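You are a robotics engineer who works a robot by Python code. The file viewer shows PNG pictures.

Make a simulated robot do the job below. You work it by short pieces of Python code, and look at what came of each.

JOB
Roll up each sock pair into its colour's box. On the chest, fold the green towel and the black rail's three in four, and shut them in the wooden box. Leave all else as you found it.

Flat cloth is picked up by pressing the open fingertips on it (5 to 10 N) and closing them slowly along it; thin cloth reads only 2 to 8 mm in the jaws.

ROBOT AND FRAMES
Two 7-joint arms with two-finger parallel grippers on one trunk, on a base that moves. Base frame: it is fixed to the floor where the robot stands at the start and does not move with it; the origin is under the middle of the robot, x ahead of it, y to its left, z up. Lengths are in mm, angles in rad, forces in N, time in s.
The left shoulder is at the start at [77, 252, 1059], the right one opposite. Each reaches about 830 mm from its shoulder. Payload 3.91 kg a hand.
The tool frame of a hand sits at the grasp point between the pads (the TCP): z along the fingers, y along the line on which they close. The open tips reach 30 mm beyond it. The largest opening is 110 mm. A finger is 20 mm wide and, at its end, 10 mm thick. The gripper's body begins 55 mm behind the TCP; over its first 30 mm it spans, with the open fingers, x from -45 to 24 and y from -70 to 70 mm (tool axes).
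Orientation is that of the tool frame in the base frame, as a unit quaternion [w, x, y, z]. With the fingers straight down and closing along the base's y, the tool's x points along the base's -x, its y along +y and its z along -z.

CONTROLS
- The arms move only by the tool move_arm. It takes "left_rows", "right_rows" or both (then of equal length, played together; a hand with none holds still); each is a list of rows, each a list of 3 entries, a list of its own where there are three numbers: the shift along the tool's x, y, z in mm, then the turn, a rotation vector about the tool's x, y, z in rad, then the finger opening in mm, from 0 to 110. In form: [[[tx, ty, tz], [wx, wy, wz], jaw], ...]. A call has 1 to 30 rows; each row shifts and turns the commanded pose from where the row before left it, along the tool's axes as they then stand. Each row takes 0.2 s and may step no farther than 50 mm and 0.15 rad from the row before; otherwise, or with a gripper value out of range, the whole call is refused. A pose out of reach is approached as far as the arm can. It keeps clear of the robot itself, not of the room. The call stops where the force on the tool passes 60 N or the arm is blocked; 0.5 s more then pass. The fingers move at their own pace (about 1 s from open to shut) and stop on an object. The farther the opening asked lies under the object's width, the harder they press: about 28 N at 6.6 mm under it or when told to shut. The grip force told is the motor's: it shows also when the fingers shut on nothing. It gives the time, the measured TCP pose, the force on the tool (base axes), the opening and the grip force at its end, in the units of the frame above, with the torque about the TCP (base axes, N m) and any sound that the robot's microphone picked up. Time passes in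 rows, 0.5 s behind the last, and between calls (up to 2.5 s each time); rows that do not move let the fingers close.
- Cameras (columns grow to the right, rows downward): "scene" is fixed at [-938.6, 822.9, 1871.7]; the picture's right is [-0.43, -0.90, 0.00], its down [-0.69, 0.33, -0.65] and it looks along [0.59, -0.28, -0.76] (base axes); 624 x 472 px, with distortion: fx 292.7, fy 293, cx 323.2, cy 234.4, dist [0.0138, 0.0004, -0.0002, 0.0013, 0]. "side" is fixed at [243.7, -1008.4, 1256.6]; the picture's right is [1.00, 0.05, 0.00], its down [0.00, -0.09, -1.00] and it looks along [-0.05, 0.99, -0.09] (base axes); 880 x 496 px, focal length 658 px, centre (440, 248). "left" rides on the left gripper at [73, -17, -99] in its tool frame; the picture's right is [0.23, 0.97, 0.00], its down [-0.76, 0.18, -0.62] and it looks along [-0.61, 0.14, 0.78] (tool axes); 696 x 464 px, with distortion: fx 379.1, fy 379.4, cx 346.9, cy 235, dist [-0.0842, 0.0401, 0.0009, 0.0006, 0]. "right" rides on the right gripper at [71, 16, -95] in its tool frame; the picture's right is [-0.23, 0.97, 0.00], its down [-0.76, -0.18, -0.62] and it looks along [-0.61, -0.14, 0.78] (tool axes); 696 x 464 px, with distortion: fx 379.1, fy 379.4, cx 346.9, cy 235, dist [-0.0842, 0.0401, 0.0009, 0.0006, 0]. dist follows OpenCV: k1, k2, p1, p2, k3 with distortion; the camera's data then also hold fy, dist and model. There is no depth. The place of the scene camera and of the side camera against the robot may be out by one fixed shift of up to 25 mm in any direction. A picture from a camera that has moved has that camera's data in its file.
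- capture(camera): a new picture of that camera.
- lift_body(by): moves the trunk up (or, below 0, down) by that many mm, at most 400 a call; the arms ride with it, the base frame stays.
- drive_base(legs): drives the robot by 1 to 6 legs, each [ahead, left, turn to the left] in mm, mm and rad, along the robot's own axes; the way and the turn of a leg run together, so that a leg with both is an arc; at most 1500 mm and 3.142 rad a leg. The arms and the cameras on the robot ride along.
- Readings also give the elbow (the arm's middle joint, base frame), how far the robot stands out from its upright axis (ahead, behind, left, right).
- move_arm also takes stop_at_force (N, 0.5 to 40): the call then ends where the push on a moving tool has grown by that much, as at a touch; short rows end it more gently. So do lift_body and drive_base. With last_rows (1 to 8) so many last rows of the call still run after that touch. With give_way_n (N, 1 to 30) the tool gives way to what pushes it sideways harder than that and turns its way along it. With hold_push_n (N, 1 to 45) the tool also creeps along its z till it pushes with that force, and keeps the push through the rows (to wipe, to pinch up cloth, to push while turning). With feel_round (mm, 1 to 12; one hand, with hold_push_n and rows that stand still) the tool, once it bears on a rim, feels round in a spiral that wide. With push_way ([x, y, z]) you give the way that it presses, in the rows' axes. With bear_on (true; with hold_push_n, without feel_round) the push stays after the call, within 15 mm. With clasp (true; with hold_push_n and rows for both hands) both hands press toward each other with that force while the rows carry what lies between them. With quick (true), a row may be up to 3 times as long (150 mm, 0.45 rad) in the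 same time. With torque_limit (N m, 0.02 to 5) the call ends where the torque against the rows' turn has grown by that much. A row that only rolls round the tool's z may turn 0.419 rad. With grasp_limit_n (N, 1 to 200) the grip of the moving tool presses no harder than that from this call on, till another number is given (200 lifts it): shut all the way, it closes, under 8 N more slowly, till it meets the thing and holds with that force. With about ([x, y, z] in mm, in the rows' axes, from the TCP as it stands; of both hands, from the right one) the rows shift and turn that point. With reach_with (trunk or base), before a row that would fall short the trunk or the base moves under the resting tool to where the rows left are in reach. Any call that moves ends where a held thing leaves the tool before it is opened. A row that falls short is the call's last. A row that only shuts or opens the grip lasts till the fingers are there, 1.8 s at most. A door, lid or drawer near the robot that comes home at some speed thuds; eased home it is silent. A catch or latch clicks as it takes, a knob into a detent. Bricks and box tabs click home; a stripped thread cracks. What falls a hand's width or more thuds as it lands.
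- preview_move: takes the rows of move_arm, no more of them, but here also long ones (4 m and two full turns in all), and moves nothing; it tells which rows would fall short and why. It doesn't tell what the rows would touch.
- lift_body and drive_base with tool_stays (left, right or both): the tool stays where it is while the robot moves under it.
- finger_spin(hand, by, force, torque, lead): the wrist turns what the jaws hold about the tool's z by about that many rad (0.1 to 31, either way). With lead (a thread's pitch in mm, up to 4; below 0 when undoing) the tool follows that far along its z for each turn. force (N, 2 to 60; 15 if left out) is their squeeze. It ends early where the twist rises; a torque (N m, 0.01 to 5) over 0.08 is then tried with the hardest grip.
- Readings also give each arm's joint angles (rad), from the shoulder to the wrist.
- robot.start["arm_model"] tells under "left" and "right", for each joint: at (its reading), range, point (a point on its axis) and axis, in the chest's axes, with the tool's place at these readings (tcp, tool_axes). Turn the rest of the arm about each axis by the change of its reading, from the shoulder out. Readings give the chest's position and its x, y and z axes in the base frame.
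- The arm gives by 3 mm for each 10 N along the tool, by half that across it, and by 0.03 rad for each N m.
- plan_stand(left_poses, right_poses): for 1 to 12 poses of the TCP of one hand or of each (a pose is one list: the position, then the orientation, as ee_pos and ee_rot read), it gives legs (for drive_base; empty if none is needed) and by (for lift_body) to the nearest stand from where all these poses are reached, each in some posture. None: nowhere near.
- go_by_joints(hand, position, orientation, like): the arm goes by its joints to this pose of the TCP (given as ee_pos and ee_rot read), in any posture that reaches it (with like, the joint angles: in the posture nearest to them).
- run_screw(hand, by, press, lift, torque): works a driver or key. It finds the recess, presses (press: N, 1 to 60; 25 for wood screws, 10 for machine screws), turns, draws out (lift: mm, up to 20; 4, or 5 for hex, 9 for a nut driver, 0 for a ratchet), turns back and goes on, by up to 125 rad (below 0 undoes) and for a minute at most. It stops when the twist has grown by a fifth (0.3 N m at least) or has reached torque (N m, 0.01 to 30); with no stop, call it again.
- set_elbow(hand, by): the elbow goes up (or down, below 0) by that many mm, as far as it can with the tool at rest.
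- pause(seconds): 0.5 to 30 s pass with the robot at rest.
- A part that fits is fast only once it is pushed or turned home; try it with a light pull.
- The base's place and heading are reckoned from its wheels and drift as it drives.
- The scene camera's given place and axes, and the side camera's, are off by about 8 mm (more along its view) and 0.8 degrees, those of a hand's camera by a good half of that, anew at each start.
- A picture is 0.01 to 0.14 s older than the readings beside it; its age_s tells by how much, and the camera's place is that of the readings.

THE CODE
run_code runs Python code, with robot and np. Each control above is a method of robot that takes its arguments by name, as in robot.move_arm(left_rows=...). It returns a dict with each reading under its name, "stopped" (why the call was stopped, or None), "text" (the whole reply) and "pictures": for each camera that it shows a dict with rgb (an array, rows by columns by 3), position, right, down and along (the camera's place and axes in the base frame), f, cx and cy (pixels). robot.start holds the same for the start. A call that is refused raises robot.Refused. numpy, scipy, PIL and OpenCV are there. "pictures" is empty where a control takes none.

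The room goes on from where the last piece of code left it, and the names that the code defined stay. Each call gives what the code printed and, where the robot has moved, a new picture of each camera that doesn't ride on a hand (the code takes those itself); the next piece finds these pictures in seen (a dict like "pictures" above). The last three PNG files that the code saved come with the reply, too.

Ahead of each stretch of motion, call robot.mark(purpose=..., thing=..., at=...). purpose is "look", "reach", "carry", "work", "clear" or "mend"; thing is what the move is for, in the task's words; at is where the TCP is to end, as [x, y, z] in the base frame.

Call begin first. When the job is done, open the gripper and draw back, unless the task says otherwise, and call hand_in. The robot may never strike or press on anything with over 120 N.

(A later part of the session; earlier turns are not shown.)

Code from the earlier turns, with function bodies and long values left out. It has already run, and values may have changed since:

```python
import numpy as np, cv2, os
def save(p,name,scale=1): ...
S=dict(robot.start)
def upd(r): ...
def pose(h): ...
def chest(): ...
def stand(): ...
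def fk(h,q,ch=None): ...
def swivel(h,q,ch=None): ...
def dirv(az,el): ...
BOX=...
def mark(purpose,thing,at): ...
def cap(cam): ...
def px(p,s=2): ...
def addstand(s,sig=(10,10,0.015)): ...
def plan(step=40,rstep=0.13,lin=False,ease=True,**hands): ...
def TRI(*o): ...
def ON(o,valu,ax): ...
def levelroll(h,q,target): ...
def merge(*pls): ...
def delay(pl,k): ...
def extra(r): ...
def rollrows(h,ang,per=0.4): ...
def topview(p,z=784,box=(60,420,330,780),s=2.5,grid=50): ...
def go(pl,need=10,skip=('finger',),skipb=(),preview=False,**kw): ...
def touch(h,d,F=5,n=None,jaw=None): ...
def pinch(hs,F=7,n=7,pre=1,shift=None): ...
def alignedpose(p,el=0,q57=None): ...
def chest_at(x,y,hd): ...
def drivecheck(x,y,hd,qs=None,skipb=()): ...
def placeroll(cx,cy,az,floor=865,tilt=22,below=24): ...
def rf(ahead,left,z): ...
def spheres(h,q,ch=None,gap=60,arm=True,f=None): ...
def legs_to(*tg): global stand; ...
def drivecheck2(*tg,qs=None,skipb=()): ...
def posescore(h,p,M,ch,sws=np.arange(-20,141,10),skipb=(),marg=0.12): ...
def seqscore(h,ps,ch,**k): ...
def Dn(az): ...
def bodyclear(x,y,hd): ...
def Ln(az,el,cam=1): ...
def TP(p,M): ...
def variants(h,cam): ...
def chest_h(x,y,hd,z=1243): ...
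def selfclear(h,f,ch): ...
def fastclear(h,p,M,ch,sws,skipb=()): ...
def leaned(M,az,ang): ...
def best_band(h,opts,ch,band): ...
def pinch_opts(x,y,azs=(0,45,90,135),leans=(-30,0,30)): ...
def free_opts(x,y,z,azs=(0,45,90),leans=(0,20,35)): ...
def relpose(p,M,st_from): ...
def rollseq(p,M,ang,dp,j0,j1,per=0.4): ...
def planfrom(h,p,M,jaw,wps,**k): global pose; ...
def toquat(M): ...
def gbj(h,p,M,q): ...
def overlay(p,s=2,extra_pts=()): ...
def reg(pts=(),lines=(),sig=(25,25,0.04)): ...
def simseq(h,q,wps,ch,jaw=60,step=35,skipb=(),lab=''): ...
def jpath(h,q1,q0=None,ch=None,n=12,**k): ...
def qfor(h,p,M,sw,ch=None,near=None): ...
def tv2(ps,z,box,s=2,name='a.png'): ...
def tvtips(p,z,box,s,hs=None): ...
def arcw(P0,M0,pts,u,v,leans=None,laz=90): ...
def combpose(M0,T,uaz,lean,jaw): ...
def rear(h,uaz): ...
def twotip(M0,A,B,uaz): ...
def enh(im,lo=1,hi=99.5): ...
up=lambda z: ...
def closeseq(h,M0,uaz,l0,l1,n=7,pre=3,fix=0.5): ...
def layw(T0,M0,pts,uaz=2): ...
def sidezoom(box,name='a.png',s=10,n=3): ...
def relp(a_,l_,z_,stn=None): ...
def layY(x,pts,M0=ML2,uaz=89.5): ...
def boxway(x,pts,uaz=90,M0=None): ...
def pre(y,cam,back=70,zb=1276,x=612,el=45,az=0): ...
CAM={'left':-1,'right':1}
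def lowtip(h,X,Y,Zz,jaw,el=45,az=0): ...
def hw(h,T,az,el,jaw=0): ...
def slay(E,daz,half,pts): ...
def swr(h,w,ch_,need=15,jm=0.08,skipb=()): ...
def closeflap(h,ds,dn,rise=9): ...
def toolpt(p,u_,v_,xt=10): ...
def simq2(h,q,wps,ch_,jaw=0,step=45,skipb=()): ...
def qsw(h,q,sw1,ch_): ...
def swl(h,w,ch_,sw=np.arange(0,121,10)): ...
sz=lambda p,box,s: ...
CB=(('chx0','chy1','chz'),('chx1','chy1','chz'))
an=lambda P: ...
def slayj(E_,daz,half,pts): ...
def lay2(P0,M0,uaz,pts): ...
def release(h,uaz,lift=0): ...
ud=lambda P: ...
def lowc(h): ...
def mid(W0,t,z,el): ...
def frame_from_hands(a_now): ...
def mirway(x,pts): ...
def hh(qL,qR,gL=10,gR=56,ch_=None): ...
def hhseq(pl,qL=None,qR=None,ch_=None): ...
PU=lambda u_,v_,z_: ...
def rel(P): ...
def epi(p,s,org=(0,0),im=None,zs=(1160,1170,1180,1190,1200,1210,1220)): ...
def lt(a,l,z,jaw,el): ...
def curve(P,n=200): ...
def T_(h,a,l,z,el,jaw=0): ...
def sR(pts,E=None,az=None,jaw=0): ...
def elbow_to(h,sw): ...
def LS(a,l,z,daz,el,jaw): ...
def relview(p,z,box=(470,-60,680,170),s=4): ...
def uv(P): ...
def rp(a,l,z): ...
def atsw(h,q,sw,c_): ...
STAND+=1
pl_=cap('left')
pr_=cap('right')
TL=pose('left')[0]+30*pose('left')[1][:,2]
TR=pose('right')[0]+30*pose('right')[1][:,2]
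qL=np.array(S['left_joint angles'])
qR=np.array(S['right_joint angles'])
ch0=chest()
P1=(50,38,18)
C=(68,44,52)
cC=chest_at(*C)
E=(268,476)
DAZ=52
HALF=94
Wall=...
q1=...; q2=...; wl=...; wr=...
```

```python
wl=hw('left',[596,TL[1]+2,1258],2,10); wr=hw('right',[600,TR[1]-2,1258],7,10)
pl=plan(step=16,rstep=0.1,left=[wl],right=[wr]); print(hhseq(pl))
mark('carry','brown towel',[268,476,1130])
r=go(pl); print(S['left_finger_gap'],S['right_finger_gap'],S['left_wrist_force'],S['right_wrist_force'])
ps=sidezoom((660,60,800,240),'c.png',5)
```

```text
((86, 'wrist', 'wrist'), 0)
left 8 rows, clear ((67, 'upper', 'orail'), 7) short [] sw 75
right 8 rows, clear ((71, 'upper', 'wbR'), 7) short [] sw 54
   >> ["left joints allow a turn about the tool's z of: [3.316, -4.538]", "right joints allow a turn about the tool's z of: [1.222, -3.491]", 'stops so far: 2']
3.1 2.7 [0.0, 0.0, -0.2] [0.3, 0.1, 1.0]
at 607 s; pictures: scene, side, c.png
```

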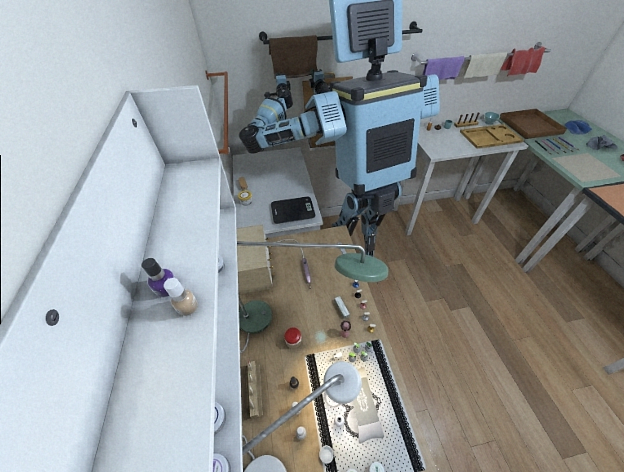

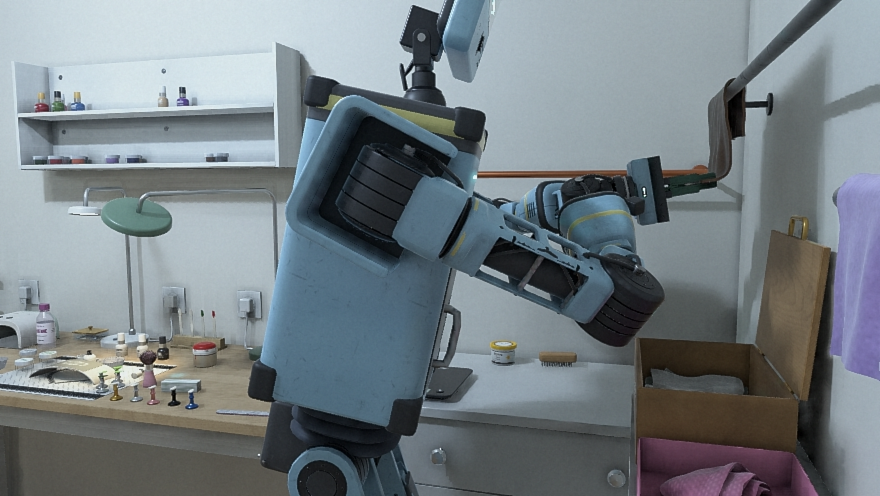

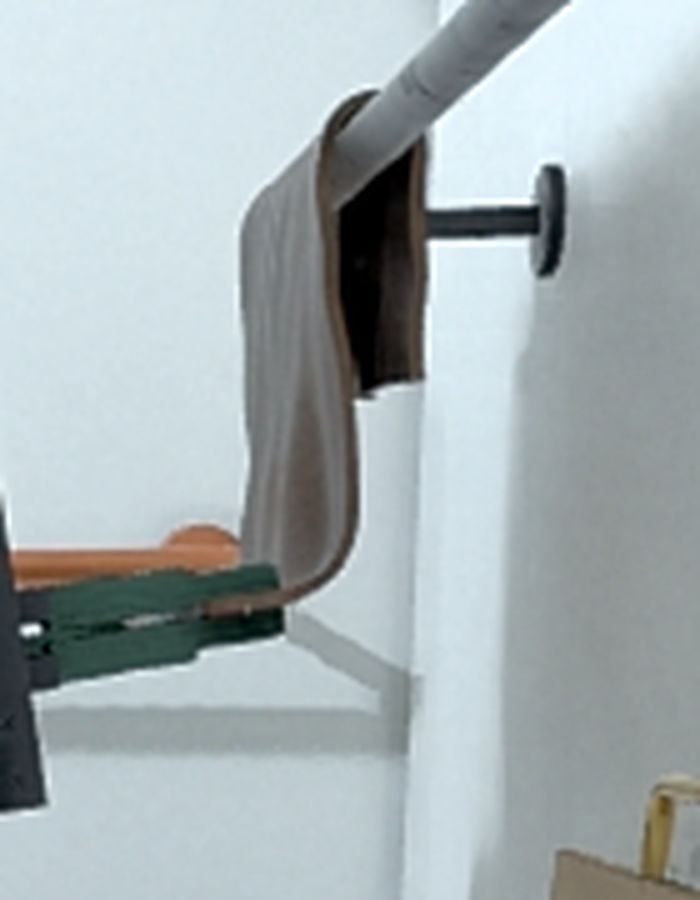

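```python
P1=(42,40,17); C=(68,44,52)
assert drivecheck2(P1,C)>30
r=upd(robot.drive_base(legs=legs_to(P1,C))); print(r['stopped'],stand(),S['left_finger_gap'],S['right_finger_gap']); extra(r)
STAND+=1; addstand(STAND)
pl_=cap('left'); pr_=cap('right'); save(overlay(pl_),'a.png'); save(overlay(pr_),'b.png')
```

```text
{'left': ((68, 'finger', 'orail'), 1, 15), 'right': ((70, 'upper', 'wbF'), 0, 0)}
None (np.float64(69.65241736013228), np.float64(45.02244677902297), np.float64(0.9263634937285814)) 3.1 2.7
   >> ['stops so far: 2']
at 611 s; pictures: scene, side, a.png, b.png
```

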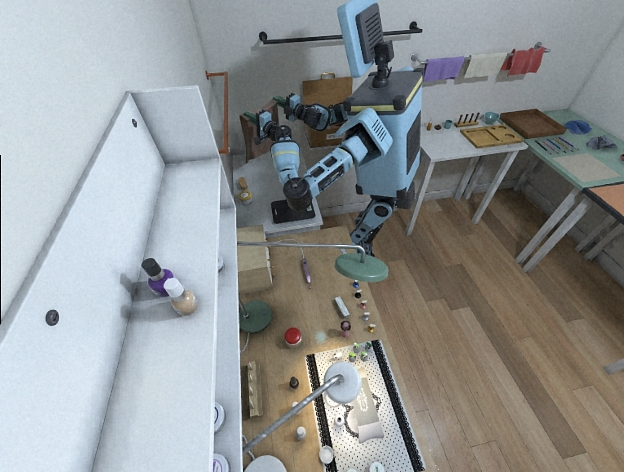

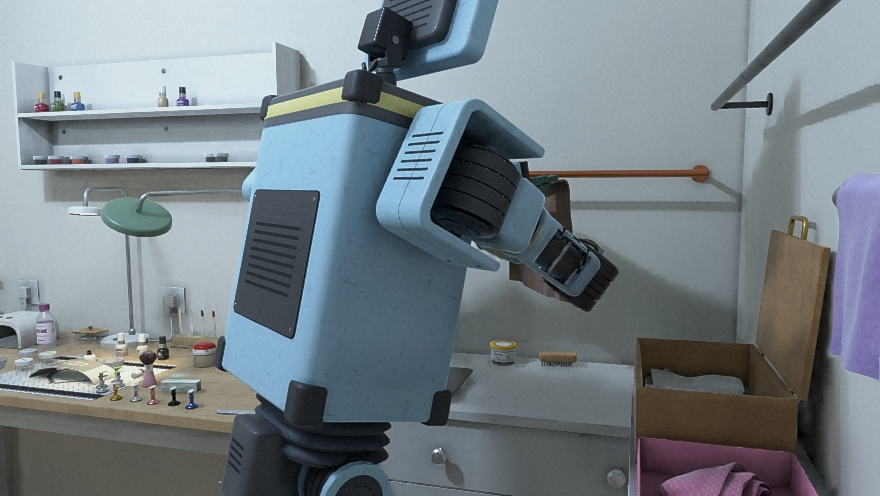

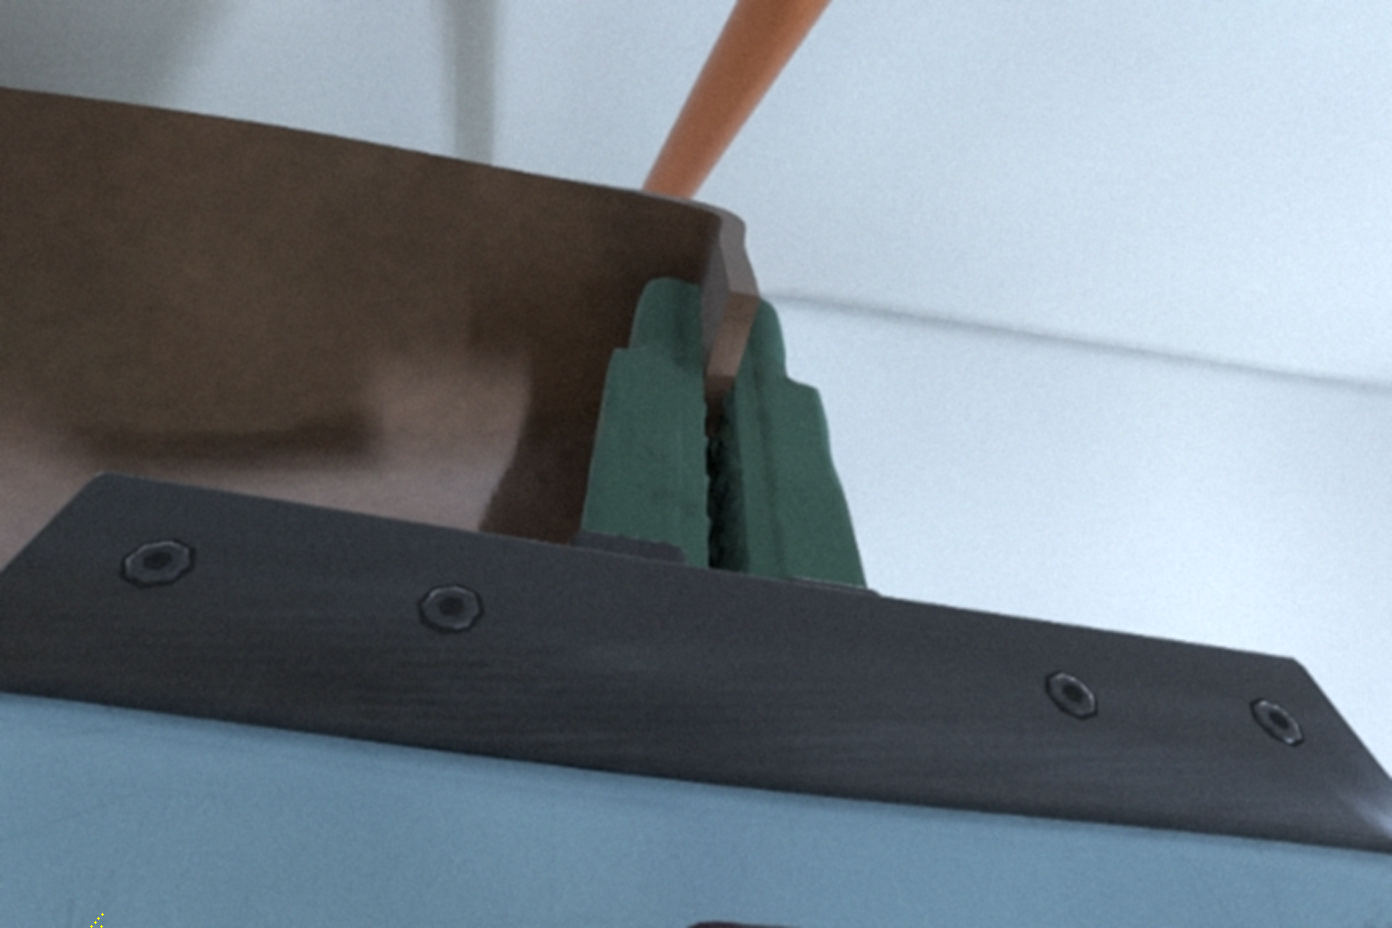

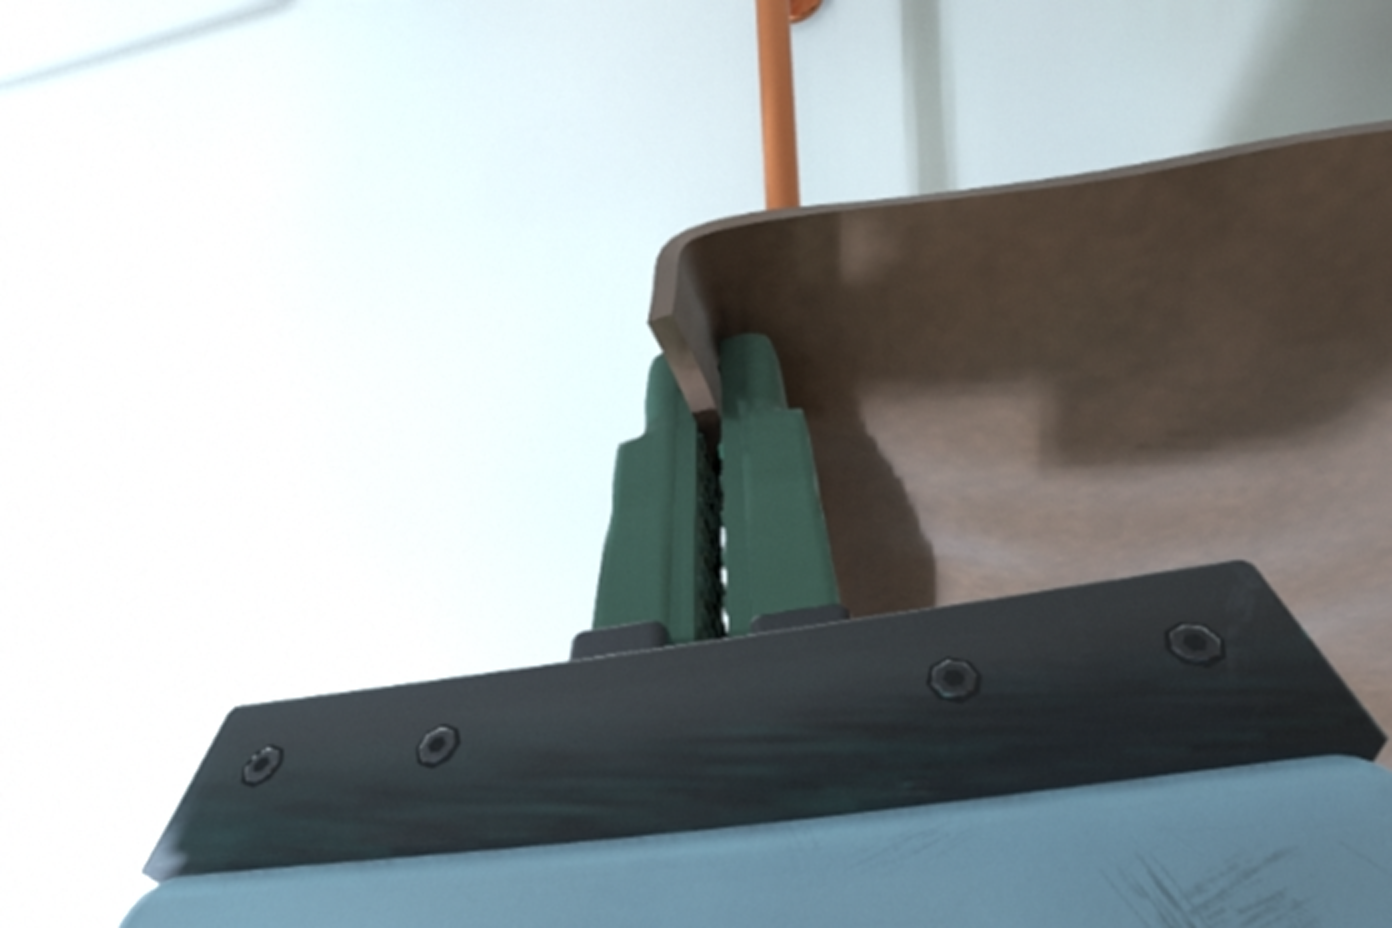

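```python
TL=pose('left')[0]+30*pose('left')[1][:,2]; TR=pose('right')[0]+30*pose('right')[1][:,2]; HALF=np.linalg.norm(TL-TR)/2; print(HALF)
by,q_=elbow_to('right',109); print(by)
mark('work','brown towel',[268,476,1130])
r=upd(robot.set_elbow(hand='right',by=float(by))); print(swivel('right',np.array(S['right_joint angles'])),S['right_finger_gap'],S['left_finger_gap'])
E=(268,476); DAZ=52; HALF=min(HALF,93.5)
W=slay(E,DAZ,HALF,[(20,1130,-28)]); pl=plan(step=30,**W); print(hhseq(pl))
r=go(pl); print(S['left_finger_gap'],S['right_finger_gap'])
pl_=cap('left'); pr_=cap('right'); save(overlay(pl_),'a.png'); save(overlay(pr_),'b.png'); ps=sidezoom((450,220,650,420),'c.png',4)
```

```text
93.58207058630079
203.63316641791698
108.13240705437364 2.7 3.1
((77, 'wrist', 'wrist'), 6)
left 7 rows, clear ((102, 'cam', 'orail'), 0) short [] sw 68
right 7 rows, clear ((107, 'upper', 'lid'), 6) short [] sw 91
   >> ["left joints allow a turn about the tool's z of: [3.665, -3.491]", "right joints allow a turn about the tool's z of: [3.84, -3.84]", 'stops so far: 2']
3.1 2.7
at 617 s; pictures: scene, side, a.png, b.png, c.png
```

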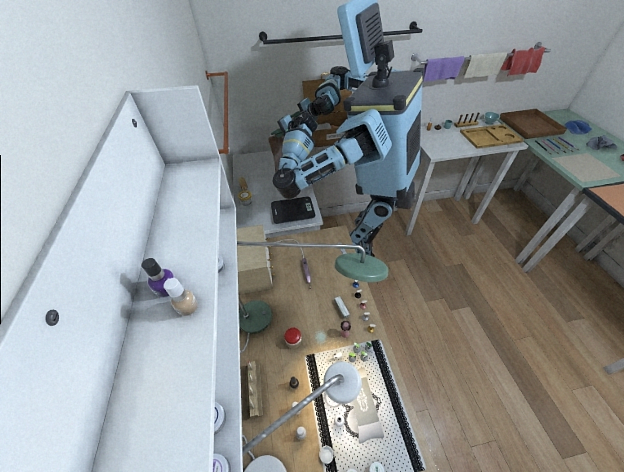

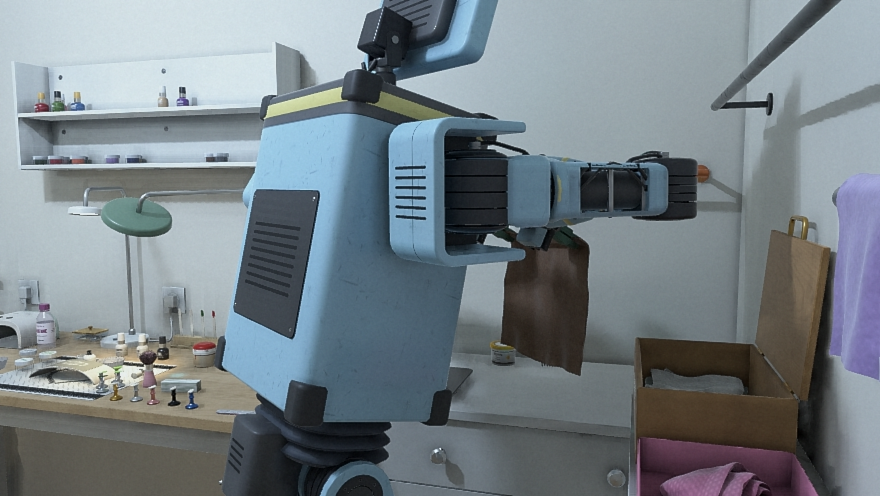

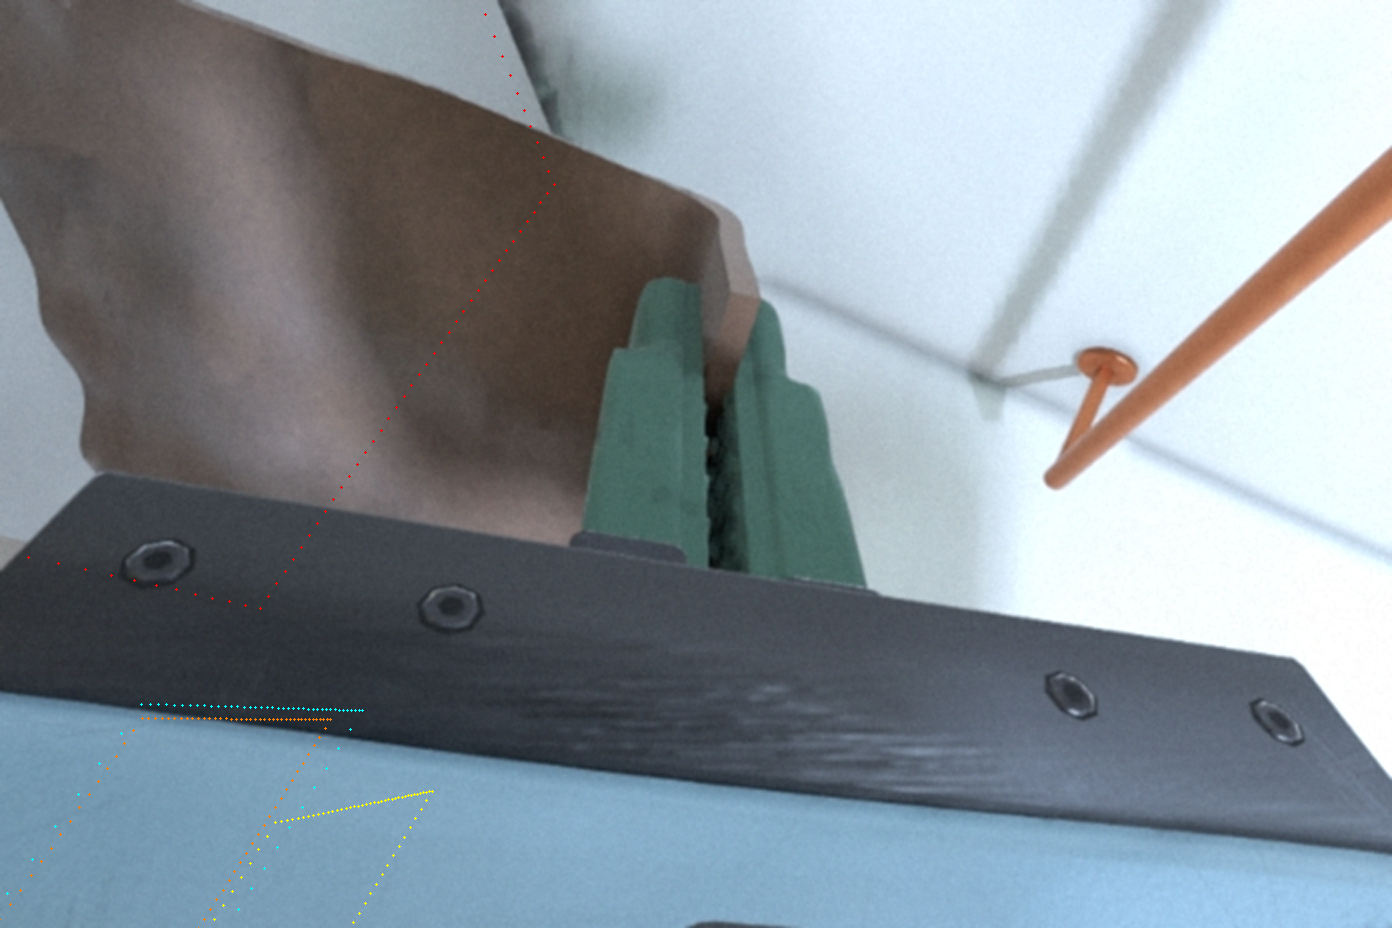

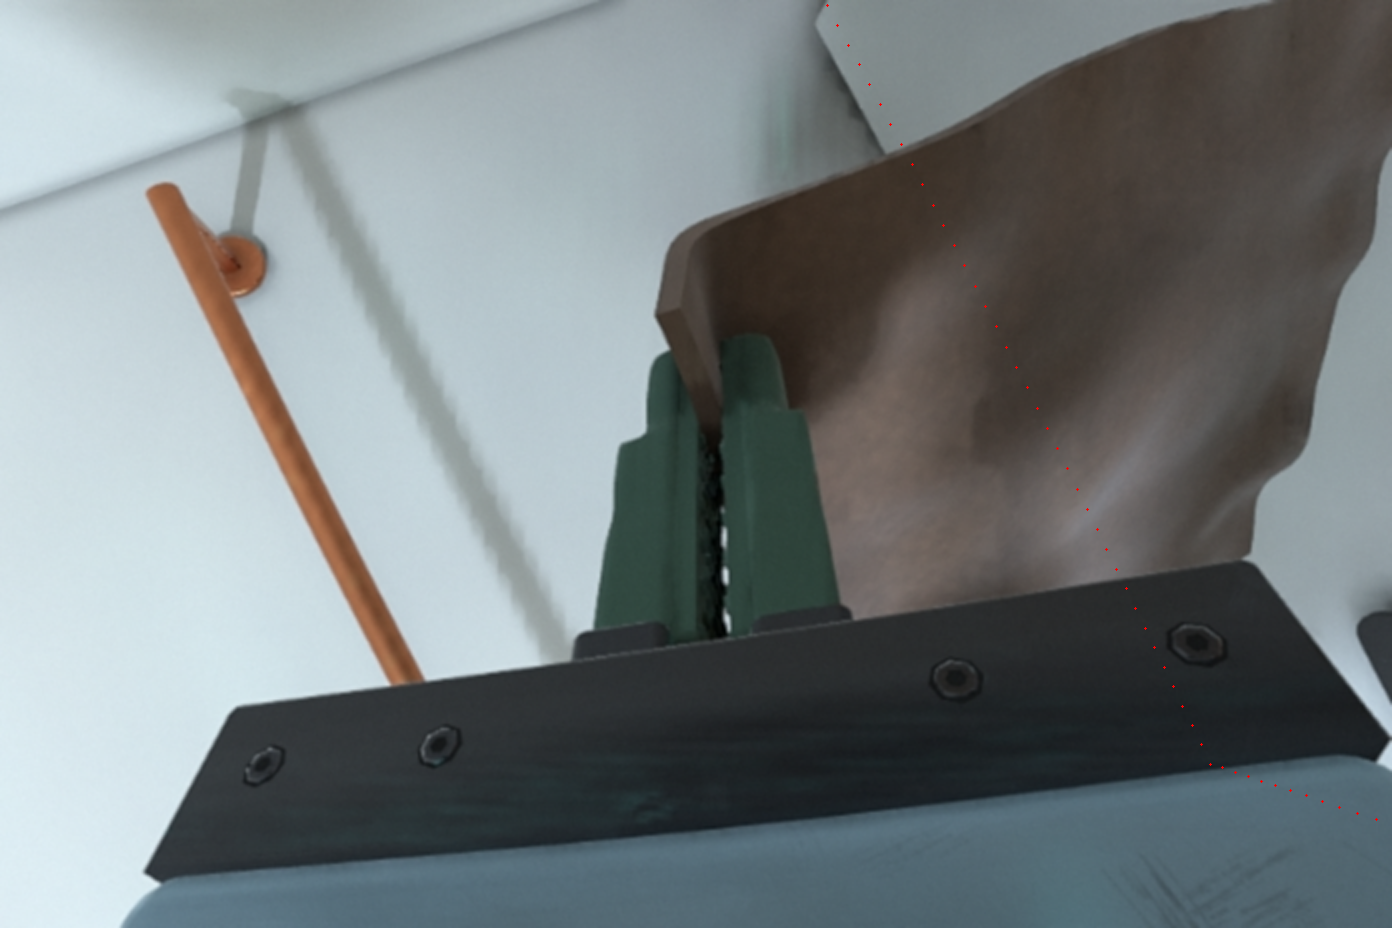

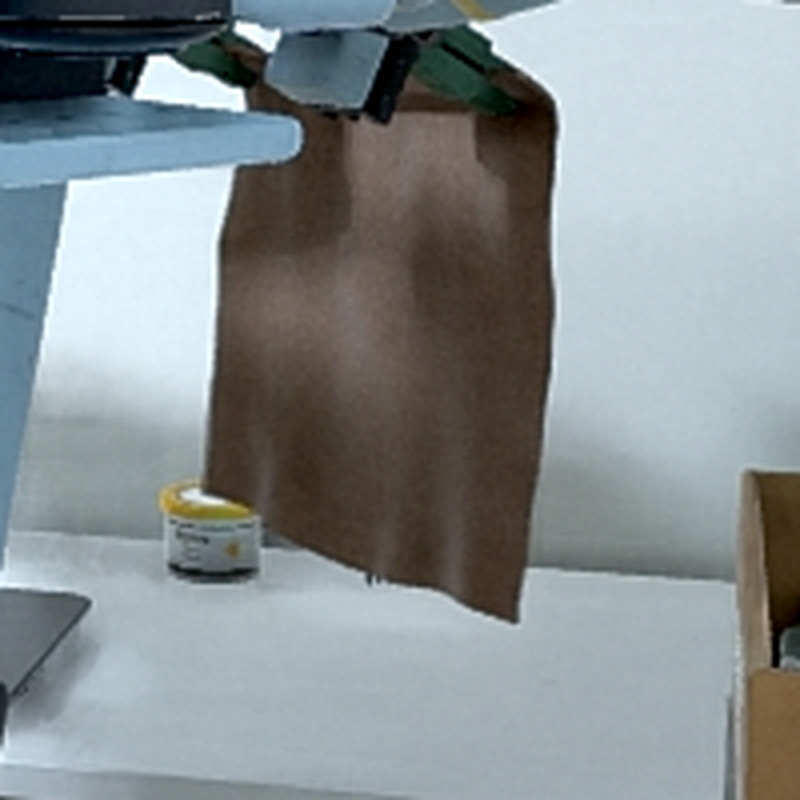

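```python
l_=px(pl_,2); r_=px(pr_,2); s_=sz(ps,(450,220),4)
reg(pts=[(('chx1','chy1','chz'),r_(816,24))],lines=[CB+(l_(499,2),),CB+(l_(550,128),),CB+(r_(884,150),)])
hd=np.degrees(stand()[2]); TL=pose('left')[0]+30*pose('left')[1][:,2]; TR=pose('right')[0]+30*pose('right')[1][:,2]; print(TL,TR)
print(np.round(ON(s_(205,485),TL[1]+15+15,1)),np.round(ON(s_(520,623),TR[1]+15-15,1)),np.round(ON(s_(360,570),(TR[1]+TL[1])/2+15,1)))
print(TRI(s_(205,485),r_(1250,553)),TRI(s_(520,623),l_(85,462)))
```

```text
res px [ 0.7 -0.4  0.9  0.6 -1.3] stand [70. 45.] 53.1 -> [70. 36.] 51.8
[ 218.   536.5 1130.9] [ 362.5  418.9 1129.7]
[189. 567. 884.] [381. 419. 859.] [290. 493. 861.]
(array([189.7, 569.2, 883.2]), array([0.9, 0.9])) (array([377.8, 420.6, 855.9]), array([4.3, 4.3]))
at 617 s; pictures: none, as the robot has not moved
```

```python
def slay2(E,daz,half,pts,jaw=None):
    W=slay(E,daz,half,[p_[:3] for p_ in pts]); d=dirv(daz,0)
    W['left']=[(w[0]+d*p_[3]+[0,0,p_[4]],w[1],w[2]) for w,p_ in zip(W['left'],pts)]
    return W
HALF=93.2
W=slay2(E,DAZ,HALF,[(-10,1066,-42,0,-12),(30,1040,-46,0,-12),(98,982,-50,-3,-11),(158,921,-50,-6,-9),(200,875,-48,-8,-7)])
pl=plan(step=24,**W); print(hhseq(pl))
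mark('work','brown towel',W['left'][-1][0])
r=go(pl); print(S['left_finger_gap'],S['right_finger_gap'])
pl_=cap('left'); pr_=cap('right'); save(overlay(pl_),'a.png'); save(overlay(pr_),'b.png'); ps=sidezoom((470,300,650,430),'c.png',6)
```

```text
((77, 'wrist', 'wrist'), 0)
left 17 rows, clear ((110, 'body', 'chest'), 16) short [] sw 65
right 17 rows, clear ((71, 'fore', 'wbL'), 16) short [] sw 85
   >> ["left joints allow a turn about the tool's z of: [3.316, -4.014]", "right joints allow a turn about the tool's z of: [3.84, -2.967]", 'stops so far: 2']
   off left [ 0.2 -1.8 -2.9] 0.005
3.1 2.7
at 622 s; pictures: scene, side, a.png, b.png, c.png
```

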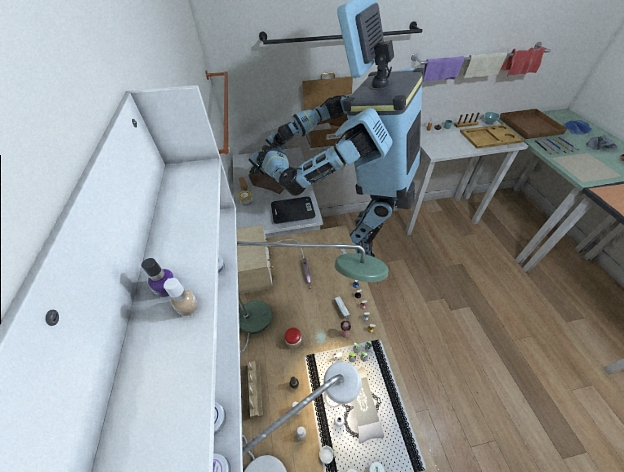

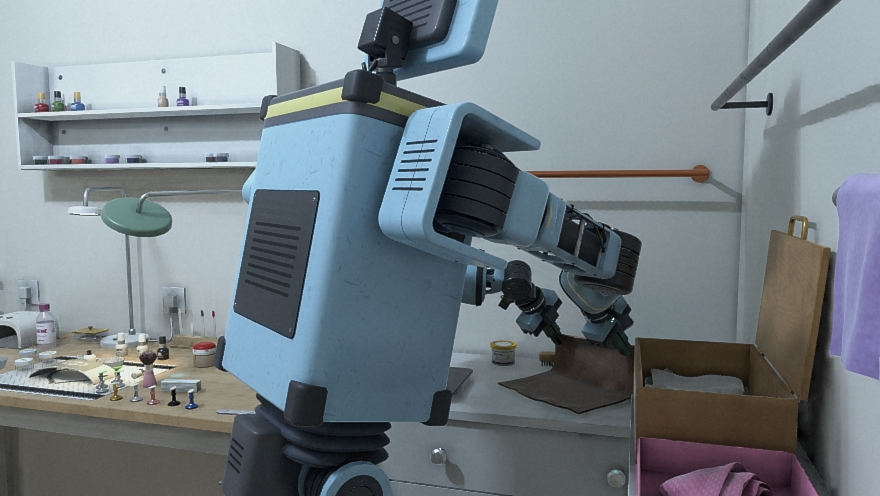

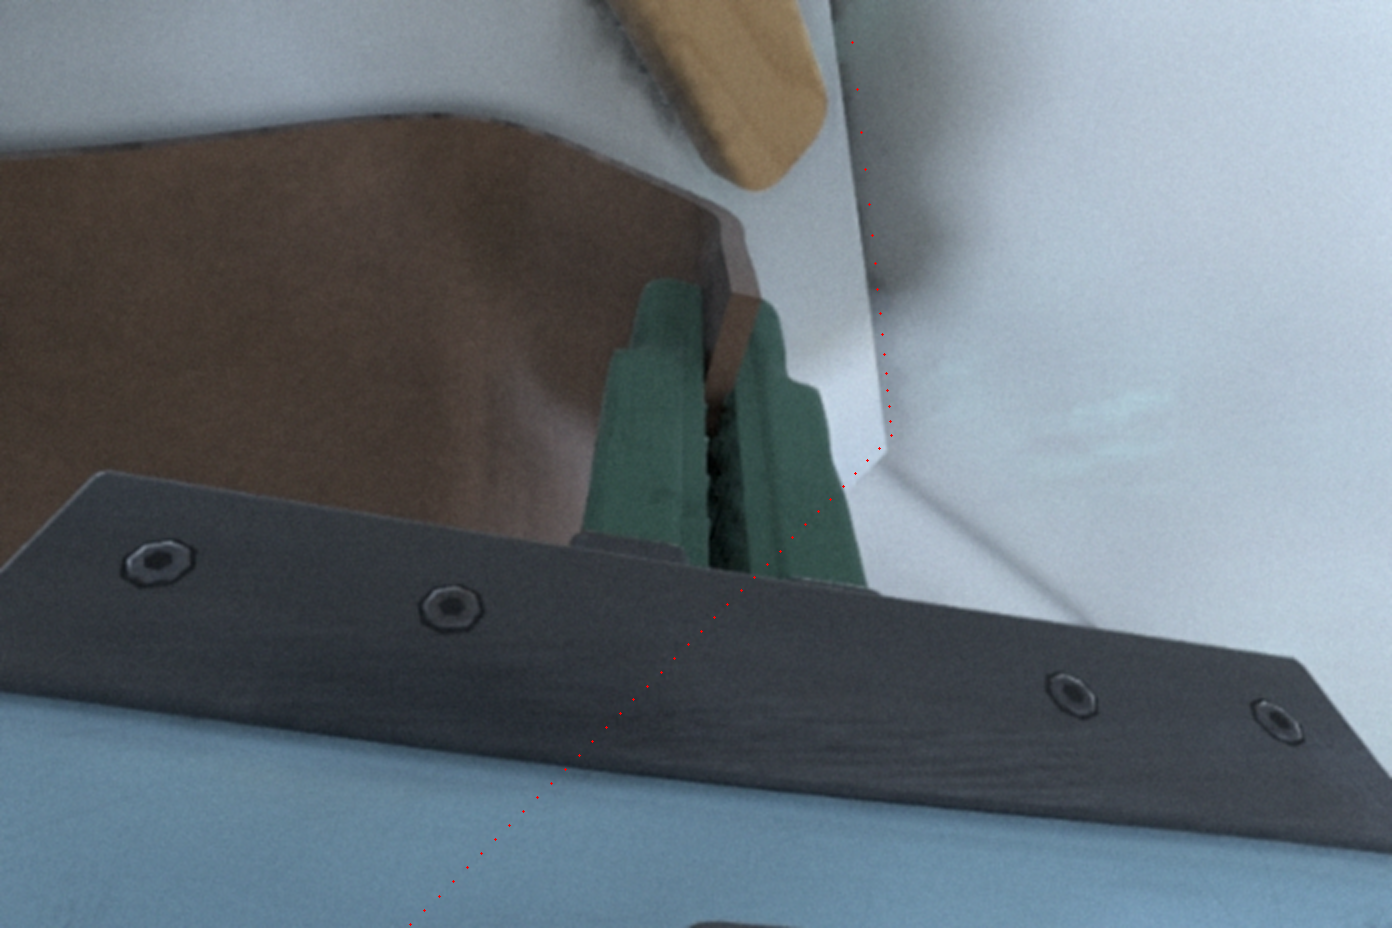

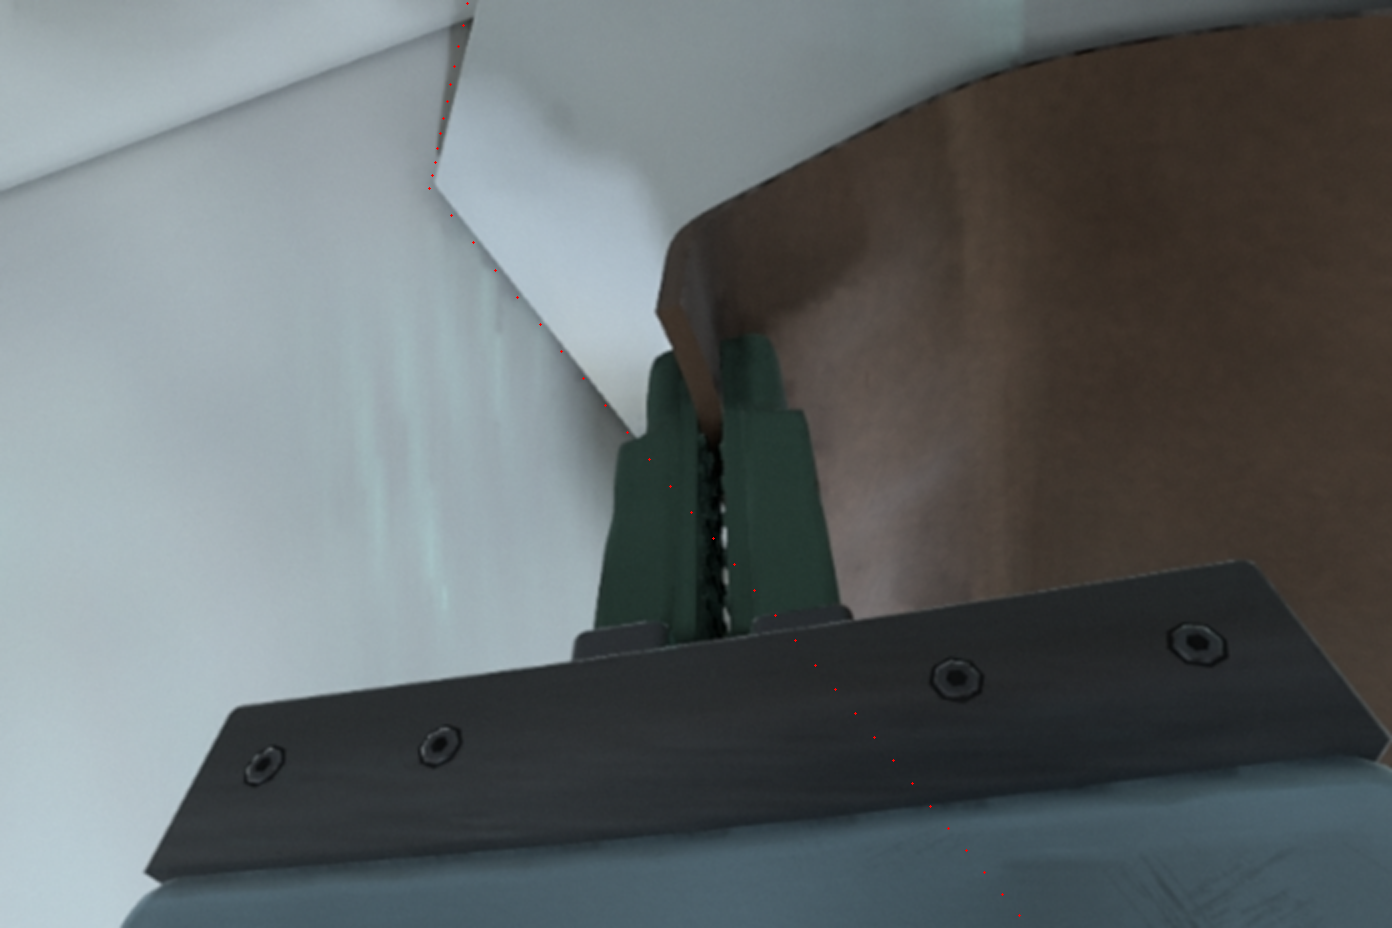

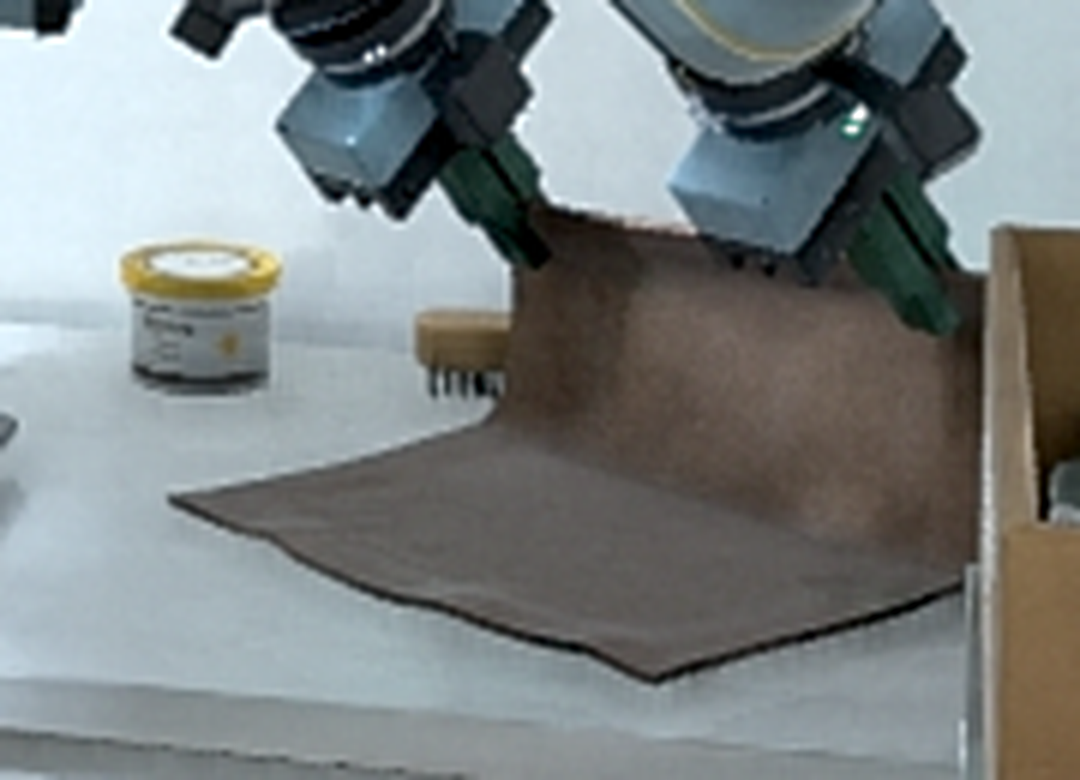

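```python
l_=px(pl_,2); r_=px(pr_,2); s_=sz(ps,(470,300),6)
E3=np.r_[E,0.]; d_=dirv(DAZ,0); n_=dirv(DAZ+90,0)
def an(P): P=np.array(P)-E3; return [round(float(P@d_),1),round(float(P@n_),1)]
print('L edge',[an(ON(l_(*u),786,2)) for u in [(3,157),(130,146),(260,128),(380,116)]])
print('R edge',[an(ON(r_(*u),786,2)) for u in [(1388,12),(1260,26),(1150,42),(1060,56)]])
for z in (780,783): print('side',z,[an(ON(s_(*u),z,2)) for u in [(168,499),(270,543),(400,602),(580,652),(655,684),(800,640),(960,588),(330,466),(480,425)]])
for h in CAM: p,M=pose(h); print(h,an(p+30*M[:,2]),round((p+30*M[:,2])[2],1))
```

```text
L edge [[98.7, 99.4], [116.5, 101.0], [138.6, 103.9], [162.6, 106.0]]
R edge [[116.4, -134.4], [133.6, -134.0], [151.5, -132.5], [168.9, -130.6]]
side 780 [[25.7, 131.8], [20.6, 66.5], [12.3, -12.4], [25.5, -88.4], [22.4, -126.0], [97.0, -125.6], [188.3, -122.6], [107.6, 126.5], [198.5, 132.3]]
side 783 [[19.3, 124.4], [14.3, 59.6], [6.0, -18.9], [19.1, -94.3], [16.0, -131.7], [90.2, -131.3], [180.9, -128.3], [100.7, 119.2], [191.1, 125.0]]
left [190.6, 92.0] 865.0
right [200.2, -93.7] 875.0
at 622 s; pictures: none, as the robot has not moved
```

```python
def slay3(pts,daz=None):
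    daz=DAZ if daz is None else daz; out={'left':[],'right':[]}
    for a,n,z,el,dl,dzl,*j in pts:
        for h,sg in (('left',1),('right',-1)):
            T=E3+d_*a+n_*n+dirv(daz+90,0)*sg*HALF+(dirv(daz,0)*dl+[0,0,dzl] if sg>0 else 0); T[2]+=z
            out[h].append(hw(h,T,daz,el,j[0] if j else 0))
    return out
W=slay3([(156,-5,882,-51,-2,-8),(110,-11,870,-54,4,-5),(70,-16,832,-54,9,-2)],DAZ+1)
pl=plan(step=22,**W); print(hhseq(pl))
mark('work','brown towel',W['left'][-1][0])
r=go(pl); print(S['left_finger_gap'],S['right_finger_gap'])
pl_=cap('left'); pr_=cap('right'); save(enh(pl_['rgb']),'a.png',2); save(enh(pr_['rgb']),'b.png',2); ps=sidezoom((470,300,650,430),'c.png',6)
```

```text
((76, 'wrist', 'wrist'), 0)
left 8 rows, clear ((83, 'body', 'chest'), 7) short [] sw 66
right 8 rows, clear ((48, 'fore', 'wbF'), 7) short [] sw 82
   >> ["left joints allow a turn about the tool's z of: [3.491, -3.491]", "right joints allow a turn about the tool's z of: [3.84, -3.491]", 'stops so far: 2']
3.1 2.7
at 624 s; pictures: scene, side, a.png, b.png, c.png
```

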